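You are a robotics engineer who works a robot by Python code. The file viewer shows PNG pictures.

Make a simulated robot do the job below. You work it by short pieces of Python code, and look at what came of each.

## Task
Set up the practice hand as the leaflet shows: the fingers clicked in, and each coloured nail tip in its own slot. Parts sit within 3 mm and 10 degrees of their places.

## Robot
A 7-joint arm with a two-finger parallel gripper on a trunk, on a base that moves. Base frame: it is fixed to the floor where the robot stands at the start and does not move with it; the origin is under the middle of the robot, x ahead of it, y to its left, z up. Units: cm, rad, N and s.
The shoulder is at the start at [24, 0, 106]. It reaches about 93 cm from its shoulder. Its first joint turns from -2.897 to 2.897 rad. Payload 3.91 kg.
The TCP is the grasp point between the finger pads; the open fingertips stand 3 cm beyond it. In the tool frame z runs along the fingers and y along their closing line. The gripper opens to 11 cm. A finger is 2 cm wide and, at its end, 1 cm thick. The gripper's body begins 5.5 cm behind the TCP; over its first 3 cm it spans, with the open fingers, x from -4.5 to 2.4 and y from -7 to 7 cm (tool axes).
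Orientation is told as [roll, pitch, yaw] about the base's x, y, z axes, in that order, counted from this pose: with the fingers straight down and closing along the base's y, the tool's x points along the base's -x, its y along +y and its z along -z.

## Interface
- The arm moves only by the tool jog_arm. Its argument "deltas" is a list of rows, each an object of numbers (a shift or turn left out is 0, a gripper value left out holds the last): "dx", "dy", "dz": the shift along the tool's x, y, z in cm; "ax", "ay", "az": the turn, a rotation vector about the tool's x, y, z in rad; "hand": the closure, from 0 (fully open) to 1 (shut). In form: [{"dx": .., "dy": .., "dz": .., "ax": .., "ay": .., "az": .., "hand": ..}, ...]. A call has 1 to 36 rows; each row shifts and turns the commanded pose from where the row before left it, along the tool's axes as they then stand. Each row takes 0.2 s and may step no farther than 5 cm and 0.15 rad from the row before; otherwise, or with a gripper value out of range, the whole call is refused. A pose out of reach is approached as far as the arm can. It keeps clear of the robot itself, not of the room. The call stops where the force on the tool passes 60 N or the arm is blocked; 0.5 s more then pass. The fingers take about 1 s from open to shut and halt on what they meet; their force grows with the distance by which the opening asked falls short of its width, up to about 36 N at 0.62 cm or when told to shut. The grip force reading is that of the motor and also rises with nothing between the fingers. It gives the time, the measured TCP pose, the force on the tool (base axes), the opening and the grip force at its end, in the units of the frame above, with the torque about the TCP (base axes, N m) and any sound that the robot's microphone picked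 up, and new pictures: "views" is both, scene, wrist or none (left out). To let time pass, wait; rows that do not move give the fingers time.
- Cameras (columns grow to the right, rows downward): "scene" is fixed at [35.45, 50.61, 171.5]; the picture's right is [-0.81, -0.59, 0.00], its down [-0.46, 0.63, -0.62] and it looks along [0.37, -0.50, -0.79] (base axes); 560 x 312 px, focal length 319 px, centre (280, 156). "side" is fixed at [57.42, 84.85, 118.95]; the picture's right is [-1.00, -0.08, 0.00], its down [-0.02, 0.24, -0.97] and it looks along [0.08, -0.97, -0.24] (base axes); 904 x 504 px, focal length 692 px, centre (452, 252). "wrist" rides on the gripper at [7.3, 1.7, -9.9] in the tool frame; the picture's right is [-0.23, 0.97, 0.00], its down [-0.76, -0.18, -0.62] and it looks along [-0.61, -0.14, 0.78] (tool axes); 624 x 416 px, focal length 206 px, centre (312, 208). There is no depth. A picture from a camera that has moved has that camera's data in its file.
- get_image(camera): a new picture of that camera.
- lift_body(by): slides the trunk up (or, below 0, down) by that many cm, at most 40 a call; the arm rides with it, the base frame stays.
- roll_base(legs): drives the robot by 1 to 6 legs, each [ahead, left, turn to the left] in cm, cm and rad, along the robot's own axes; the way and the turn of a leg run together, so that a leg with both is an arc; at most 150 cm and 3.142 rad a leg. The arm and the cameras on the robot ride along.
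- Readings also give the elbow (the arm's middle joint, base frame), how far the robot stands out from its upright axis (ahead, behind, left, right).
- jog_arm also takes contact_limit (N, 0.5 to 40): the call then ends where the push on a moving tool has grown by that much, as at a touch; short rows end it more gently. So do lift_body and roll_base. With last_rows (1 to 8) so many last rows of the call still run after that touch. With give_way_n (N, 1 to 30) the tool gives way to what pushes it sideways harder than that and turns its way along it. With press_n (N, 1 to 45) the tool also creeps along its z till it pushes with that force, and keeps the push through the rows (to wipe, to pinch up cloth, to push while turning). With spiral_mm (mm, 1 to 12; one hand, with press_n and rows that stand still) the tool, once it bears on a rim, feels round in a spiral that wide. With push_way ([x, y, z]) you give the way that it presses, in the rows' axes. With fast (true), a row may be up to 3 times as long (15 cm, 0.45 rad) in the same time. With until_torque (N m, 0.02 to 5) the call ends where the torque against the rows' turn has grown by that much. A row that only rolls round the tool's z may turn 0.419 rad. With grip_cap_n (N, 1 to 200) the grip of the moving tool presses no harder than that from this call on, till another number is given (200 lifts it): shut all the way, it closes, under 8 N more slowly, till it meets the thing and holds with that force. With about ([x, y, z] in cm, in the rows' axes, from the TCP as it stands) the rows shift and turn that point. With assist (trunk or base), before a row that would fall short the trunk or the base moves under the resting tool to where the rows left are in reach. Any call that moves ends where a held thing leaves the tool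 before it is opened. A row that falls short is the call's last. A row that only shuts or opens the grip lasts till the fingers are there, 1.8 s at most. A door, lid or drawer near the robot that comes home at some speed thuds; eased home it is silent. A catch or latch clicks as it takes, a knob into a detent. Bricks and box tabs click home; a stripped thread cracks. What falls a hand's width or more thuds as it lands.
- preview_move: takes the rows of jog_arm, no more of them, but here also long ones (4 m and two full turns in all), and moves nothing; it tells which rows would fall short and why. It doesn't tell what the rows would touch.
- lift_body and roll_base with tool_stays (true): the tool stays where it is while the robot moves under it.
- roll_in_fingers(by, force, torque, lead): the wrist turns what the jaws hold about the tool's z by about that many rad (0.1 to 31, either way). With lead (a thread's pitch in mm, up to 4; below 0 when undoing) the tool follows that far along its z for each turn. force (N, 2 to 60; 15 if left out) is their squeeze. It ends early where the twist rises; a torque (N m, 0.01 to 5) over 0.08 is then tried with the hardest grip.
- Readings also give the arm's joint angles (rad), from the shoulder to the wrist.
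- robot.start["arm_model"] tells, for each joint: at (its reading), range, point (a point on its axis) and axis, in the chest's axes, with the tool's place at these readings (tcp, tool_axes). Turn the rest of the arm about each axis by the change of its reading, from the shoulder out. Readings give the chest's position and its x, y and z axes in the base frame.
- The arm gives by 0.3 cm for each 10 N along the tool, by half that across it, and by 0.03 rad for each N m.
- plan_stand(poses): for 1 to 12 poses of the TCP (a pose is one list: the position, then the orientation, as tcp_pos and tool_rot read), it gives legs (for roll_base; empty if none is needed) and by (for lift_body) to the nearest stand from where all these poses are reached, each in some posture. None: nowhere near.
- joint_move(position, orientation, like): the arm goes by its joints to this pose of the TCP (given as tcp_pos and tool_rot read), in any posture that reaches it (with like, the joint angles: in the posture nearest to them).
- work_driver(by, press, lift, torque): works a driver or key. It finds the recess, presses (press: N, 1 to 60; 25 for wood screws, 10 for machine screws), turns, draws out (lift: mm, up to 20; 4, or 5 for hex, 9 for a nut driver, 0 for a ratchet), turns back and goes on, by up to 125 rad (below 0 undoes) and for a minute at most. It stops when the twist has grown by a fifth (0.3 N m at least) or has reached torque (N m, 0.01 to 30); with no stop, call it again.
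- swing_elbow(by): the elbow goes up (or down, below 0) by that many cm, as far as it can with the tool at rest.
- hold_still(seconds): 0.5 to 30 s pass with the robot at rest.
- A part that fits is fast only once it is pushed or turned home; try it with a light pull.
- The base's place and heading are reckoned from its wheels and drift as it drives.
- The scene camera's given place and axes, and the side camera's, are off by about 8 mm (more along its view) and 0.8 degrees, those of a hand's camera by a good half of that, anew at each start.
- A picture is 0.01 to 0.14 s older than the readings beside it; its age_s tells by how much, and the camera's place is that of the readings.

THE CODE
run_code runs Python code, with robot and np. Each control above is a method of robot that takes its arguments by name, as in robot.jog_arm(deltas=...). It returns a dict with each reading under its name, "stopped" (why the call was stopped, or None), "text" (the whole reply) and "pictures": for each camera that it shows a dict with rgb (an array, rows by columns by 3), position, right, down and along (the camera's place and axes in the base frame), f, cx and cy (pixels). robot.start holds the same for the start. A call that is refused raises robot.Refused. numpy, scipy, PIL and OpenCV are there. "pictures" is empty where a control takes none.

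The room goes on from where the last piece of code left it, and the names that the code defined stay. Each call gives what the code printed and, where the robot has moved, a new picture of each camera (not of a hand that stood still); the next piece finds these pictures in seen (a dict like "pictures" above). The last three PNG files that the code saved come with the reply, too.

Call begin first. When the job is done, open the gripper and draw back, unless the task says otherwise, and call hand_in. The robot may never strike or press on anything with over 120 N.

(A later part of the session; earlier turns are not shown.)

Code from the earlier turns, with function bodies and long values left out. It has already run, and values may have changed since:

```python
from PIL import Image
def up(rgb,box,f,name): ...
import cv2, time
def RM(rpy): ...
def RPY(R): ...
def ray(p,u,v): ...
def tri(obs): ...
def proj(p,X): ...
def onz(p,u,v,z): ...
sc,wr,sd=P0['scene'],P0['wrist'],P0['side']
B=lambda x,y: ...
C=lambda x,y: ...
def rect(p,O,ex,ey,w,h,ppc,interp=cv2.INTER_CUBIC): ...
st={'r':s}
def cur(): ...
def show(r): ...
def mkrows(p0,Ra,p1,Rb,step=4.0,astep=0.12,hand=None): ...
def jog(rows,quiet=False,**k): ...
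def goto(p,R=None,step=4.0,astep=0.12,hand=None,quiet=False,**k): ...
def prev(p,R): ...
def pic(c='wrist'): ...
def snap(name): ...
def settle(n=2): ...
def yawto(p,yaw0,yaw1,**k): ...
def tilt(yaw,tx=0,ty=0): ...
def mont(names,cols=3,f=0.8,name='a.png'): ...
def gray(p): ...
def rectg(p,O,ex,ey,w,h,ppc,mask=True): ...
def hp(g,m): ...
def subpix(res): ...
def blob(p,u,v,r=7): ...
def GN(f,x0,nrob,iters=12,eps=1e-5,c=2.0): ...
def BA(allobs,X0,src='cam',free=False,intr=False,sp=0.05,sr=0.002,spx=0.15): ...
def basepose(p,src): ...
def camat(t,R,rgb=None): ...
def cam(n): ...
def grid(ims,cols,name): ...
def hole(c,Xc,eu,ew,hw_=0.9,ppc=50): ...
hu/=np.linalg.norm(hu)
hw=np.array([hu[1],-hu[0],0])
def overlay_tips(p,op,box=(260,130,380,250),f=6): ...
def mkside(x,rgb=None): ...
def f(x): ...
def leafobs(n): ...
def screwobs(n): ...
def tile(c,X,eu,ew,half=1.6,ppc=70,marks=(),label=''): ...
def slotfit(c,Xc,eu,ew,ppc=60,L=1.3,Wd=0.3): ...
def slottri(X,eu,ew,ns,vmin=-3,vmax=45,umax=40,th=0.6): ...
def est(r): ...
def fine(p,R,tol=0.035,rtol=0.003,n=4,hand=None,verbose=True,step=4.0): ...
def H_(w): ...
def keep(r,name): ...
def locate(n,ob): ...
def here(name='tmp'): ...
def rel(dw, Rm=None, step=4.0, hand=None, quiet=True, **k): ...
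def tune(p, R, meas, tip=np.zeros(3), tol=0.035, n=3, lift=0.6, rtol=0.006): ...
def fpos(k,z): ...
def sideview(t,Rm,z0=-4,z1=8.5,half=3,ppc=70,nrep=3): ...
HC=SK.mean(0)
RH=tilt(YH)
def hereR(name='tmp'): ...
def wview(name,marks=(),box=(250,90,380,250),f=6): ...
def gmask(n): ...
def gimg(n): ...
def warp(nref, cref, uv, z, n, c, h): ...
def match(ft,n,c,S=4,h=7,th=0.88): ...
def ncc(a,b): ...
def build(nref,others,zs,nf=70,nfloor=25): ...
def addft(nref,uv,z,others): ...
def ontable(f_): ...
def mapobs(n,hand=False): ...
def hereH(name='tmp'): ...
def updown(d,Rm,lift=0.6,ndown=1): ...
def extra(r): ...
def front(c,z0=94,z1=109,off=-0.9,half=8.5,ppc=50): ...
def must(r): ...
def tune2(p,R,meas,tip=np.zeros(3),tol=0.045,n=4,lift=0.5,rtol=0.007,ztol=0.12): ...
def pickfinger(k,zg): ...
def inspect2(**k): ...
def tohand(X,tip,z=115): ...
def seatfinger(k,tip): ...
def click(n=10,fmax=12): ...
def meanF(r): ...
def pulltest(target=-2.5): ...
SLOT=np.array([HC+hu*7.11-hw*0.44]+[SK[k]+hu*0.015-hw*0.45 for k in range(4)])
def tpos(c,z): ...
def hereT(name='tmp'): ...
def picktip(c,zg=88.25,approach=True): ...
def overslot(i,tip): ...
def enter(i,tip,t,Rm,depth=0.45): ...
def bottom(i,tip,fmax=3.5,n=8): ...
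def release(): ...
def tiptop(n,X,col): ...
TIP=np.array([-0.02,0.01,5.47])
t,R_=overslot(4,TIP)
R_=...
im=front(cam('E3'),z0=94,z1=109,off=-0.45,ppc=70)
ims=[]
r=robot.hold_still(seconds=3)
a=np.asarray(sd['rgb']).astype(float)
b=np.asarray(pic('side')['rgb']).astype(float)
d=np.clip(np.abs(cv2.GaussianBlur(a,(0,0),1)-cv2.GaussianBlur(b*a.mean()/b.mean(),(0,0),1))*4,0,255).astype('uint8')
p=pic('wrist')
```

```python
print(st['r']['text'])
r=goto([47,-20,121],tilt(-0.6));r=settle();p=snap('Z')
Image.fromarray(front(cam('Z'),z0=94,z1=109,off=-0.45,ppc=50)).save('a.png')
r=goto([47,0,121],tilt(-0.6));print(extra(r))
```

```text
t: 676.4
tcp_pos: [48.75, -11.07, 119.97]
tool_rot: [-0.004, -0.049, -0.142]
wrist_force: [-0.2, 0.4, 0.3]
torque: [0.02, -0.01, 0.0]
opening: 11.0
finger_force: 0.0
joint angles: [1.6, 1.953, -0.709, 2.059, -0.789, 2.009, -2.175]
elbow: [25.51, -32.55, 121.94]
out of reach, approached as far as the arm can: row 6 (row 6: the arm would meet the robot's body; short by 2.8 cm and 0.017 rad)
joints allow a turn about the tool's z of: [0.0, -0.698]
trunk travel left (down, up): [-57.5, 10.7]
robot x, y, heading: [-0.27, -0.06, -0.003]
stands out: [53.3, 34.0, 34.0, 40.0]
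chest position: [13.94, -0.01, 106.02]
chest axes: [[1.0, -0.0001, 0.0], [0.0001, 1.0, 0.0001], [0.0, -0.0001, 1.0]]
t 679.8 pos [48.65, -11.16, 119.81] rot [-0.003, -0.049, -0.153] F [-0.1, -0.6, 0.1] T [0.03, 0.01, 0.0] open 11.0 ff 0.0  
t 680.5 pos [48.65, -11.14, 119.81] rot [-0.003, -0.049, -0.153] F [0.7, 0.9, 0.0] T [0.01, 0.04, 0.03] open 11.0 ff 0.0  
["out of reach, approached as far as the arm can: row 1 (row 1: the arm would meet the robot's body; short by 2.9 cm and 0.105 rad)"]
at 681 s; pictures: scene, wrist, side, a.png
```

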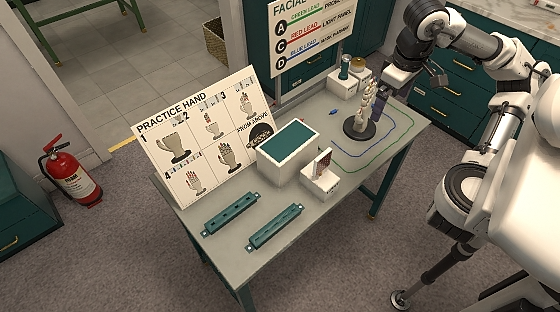

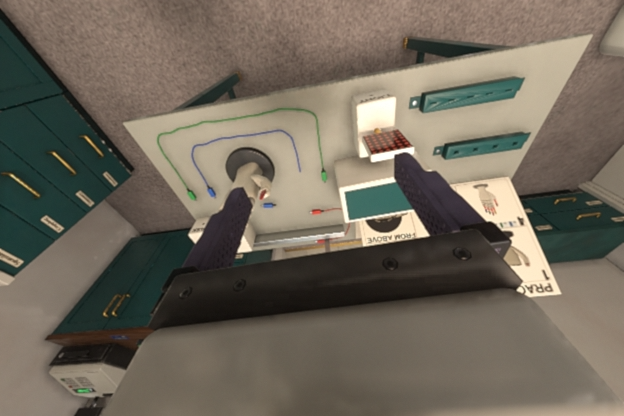

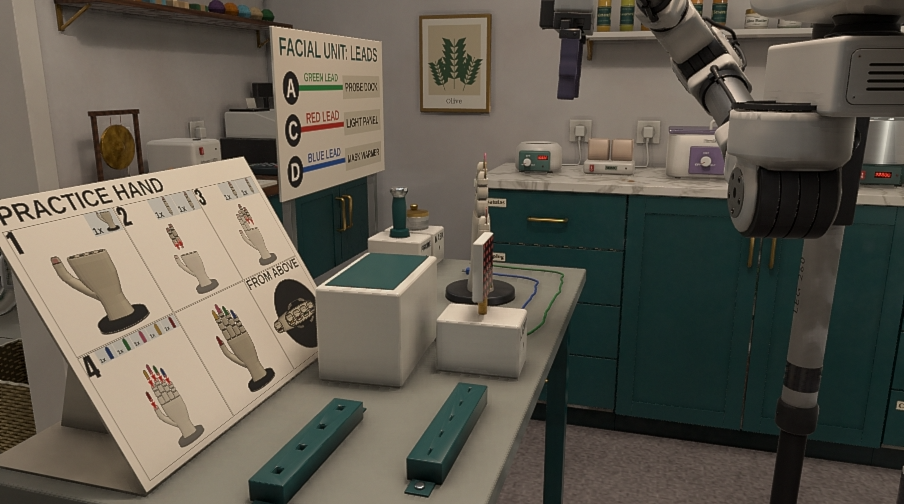

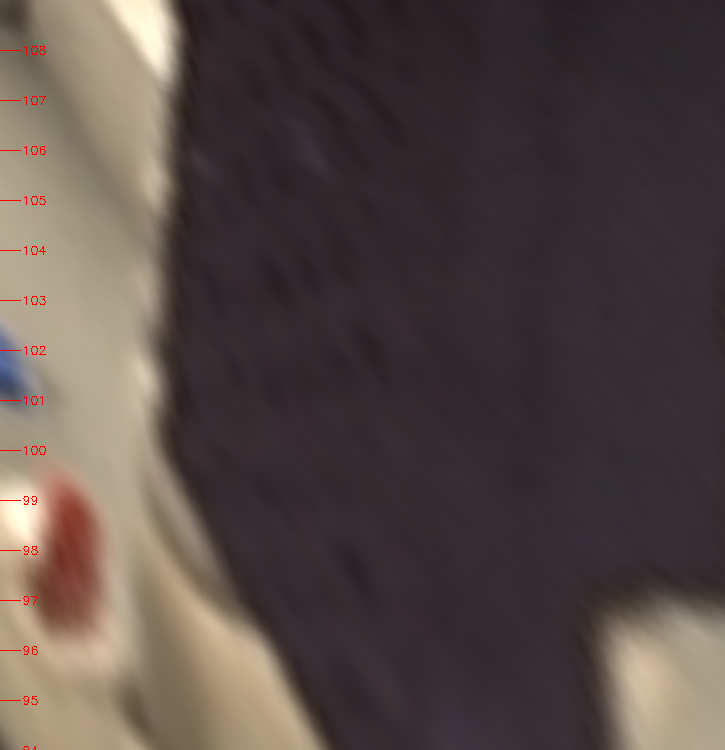

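```python
p0,Ra=cur();prev([56,-14,118],Ra)
r=goto([56,-14,118],Ra,step=2);print(extra(r))
r=goto([54,-24,118],tilt(-0.4),step=2);print(extra(r));settle();p=snap('Z')
Image.fromarray(front(cam('Z'),z0=94,z1=109,off=-0.45,ppc=50)).save('a.png')
r=goto([60,-4,119],tilt(-0.4),step=3);print(extra(r))
```

```text
every row is in reach
t 682.0 pos [55.96, -14.07, 117.97] rot [-0.001, -0.044, -0.153] F [-0.4, 0.0, 0.2] T [0.01, -0.01, 0.01] open 11.0 ff 0.1  
[]
t 683.6 pos [54.17, -24.01, 117.96] rot [-0.003, -0.002, -0.393] F [-0.3, -0.2, -0.4] T [0.02, 0.02, 0.0] open 11.0 ff 0.0  
[]
t 684.4 pos [54.1, -23.87, 117.92] rot [-0.003, -0.002, -0.393] F [1.0, -0.6, 0.2] T [0.0, -0.01, -0.01] open 11.0 ff 0.1  
["out of reach, approached as far as the arm can: row 1 (row 1: the arm would meet the robot's body; short by 3.0 cm and 0.0 rad)"]
at 684 s; pictures: scene, wrist, side, a.png
```

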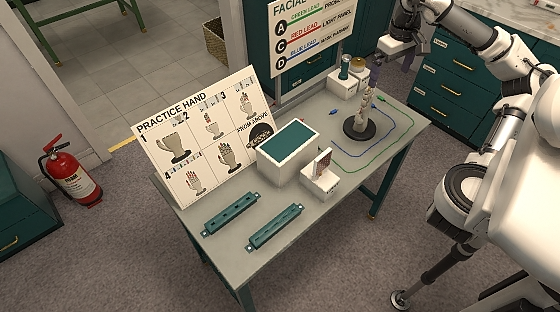

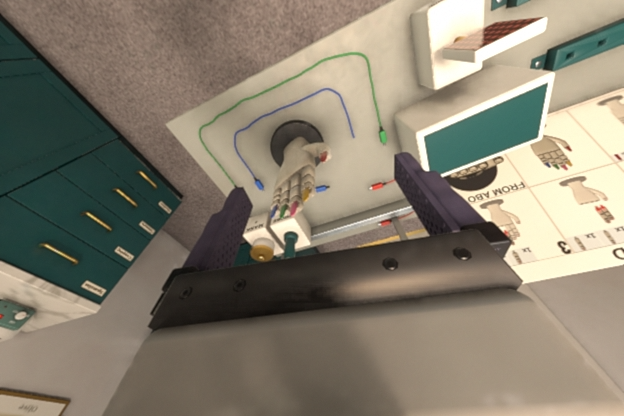

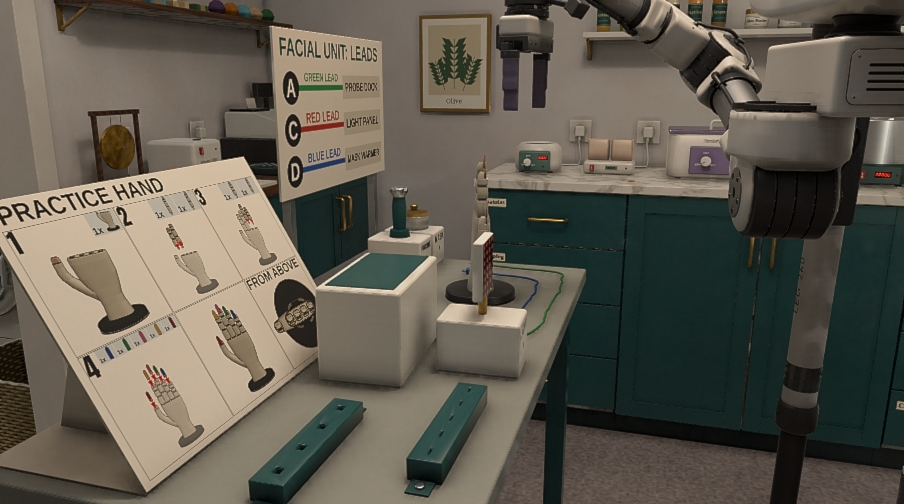

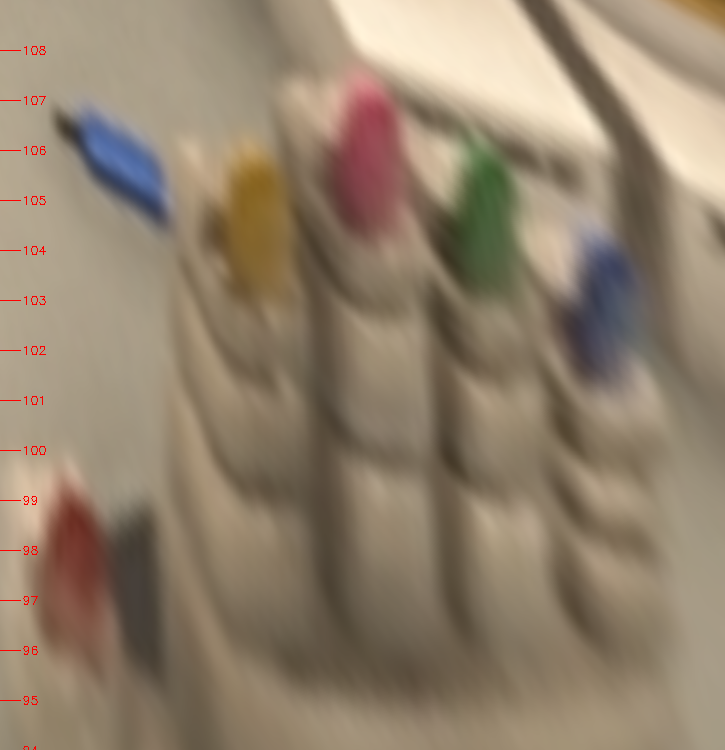

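```python
r=robot.lift_body(by=9);st['r']=r;show(r);print(extra(r))
```

```text
t 686.1 pos [54.13, -23.91, 127.01] rot [-0.001, -0.002, -0.393] F [0.7, 0.4, 0.2] T [0.04, 0.01, -0.01] open 11.0 ff 0.2  
[]
at 686 s; pictures: scene, wrist, side
```

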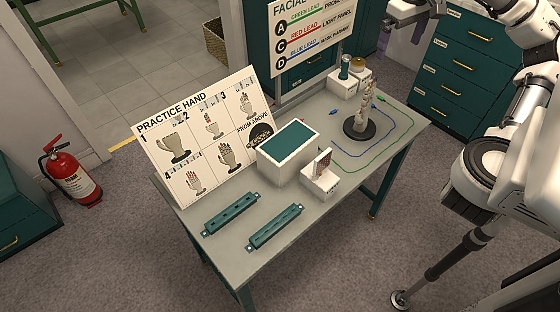

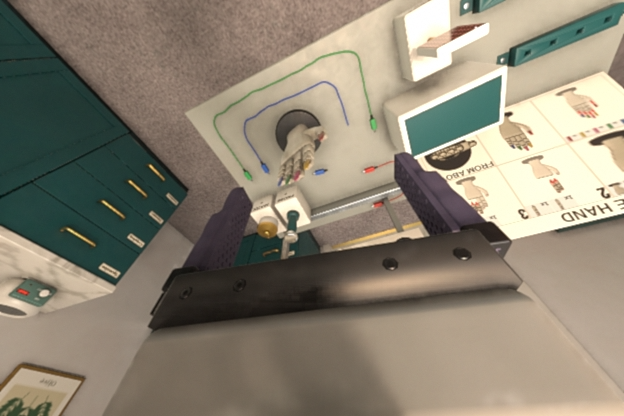

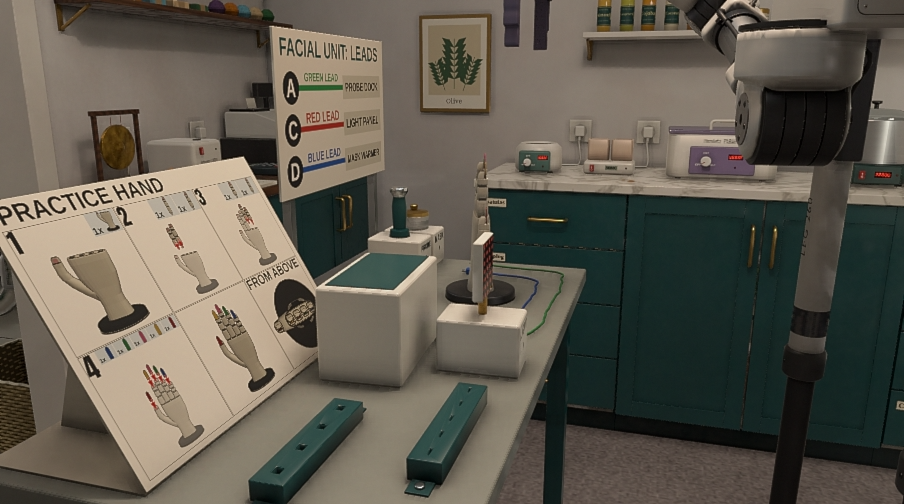

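Request:
hand_in()

```text
Handed in.
```

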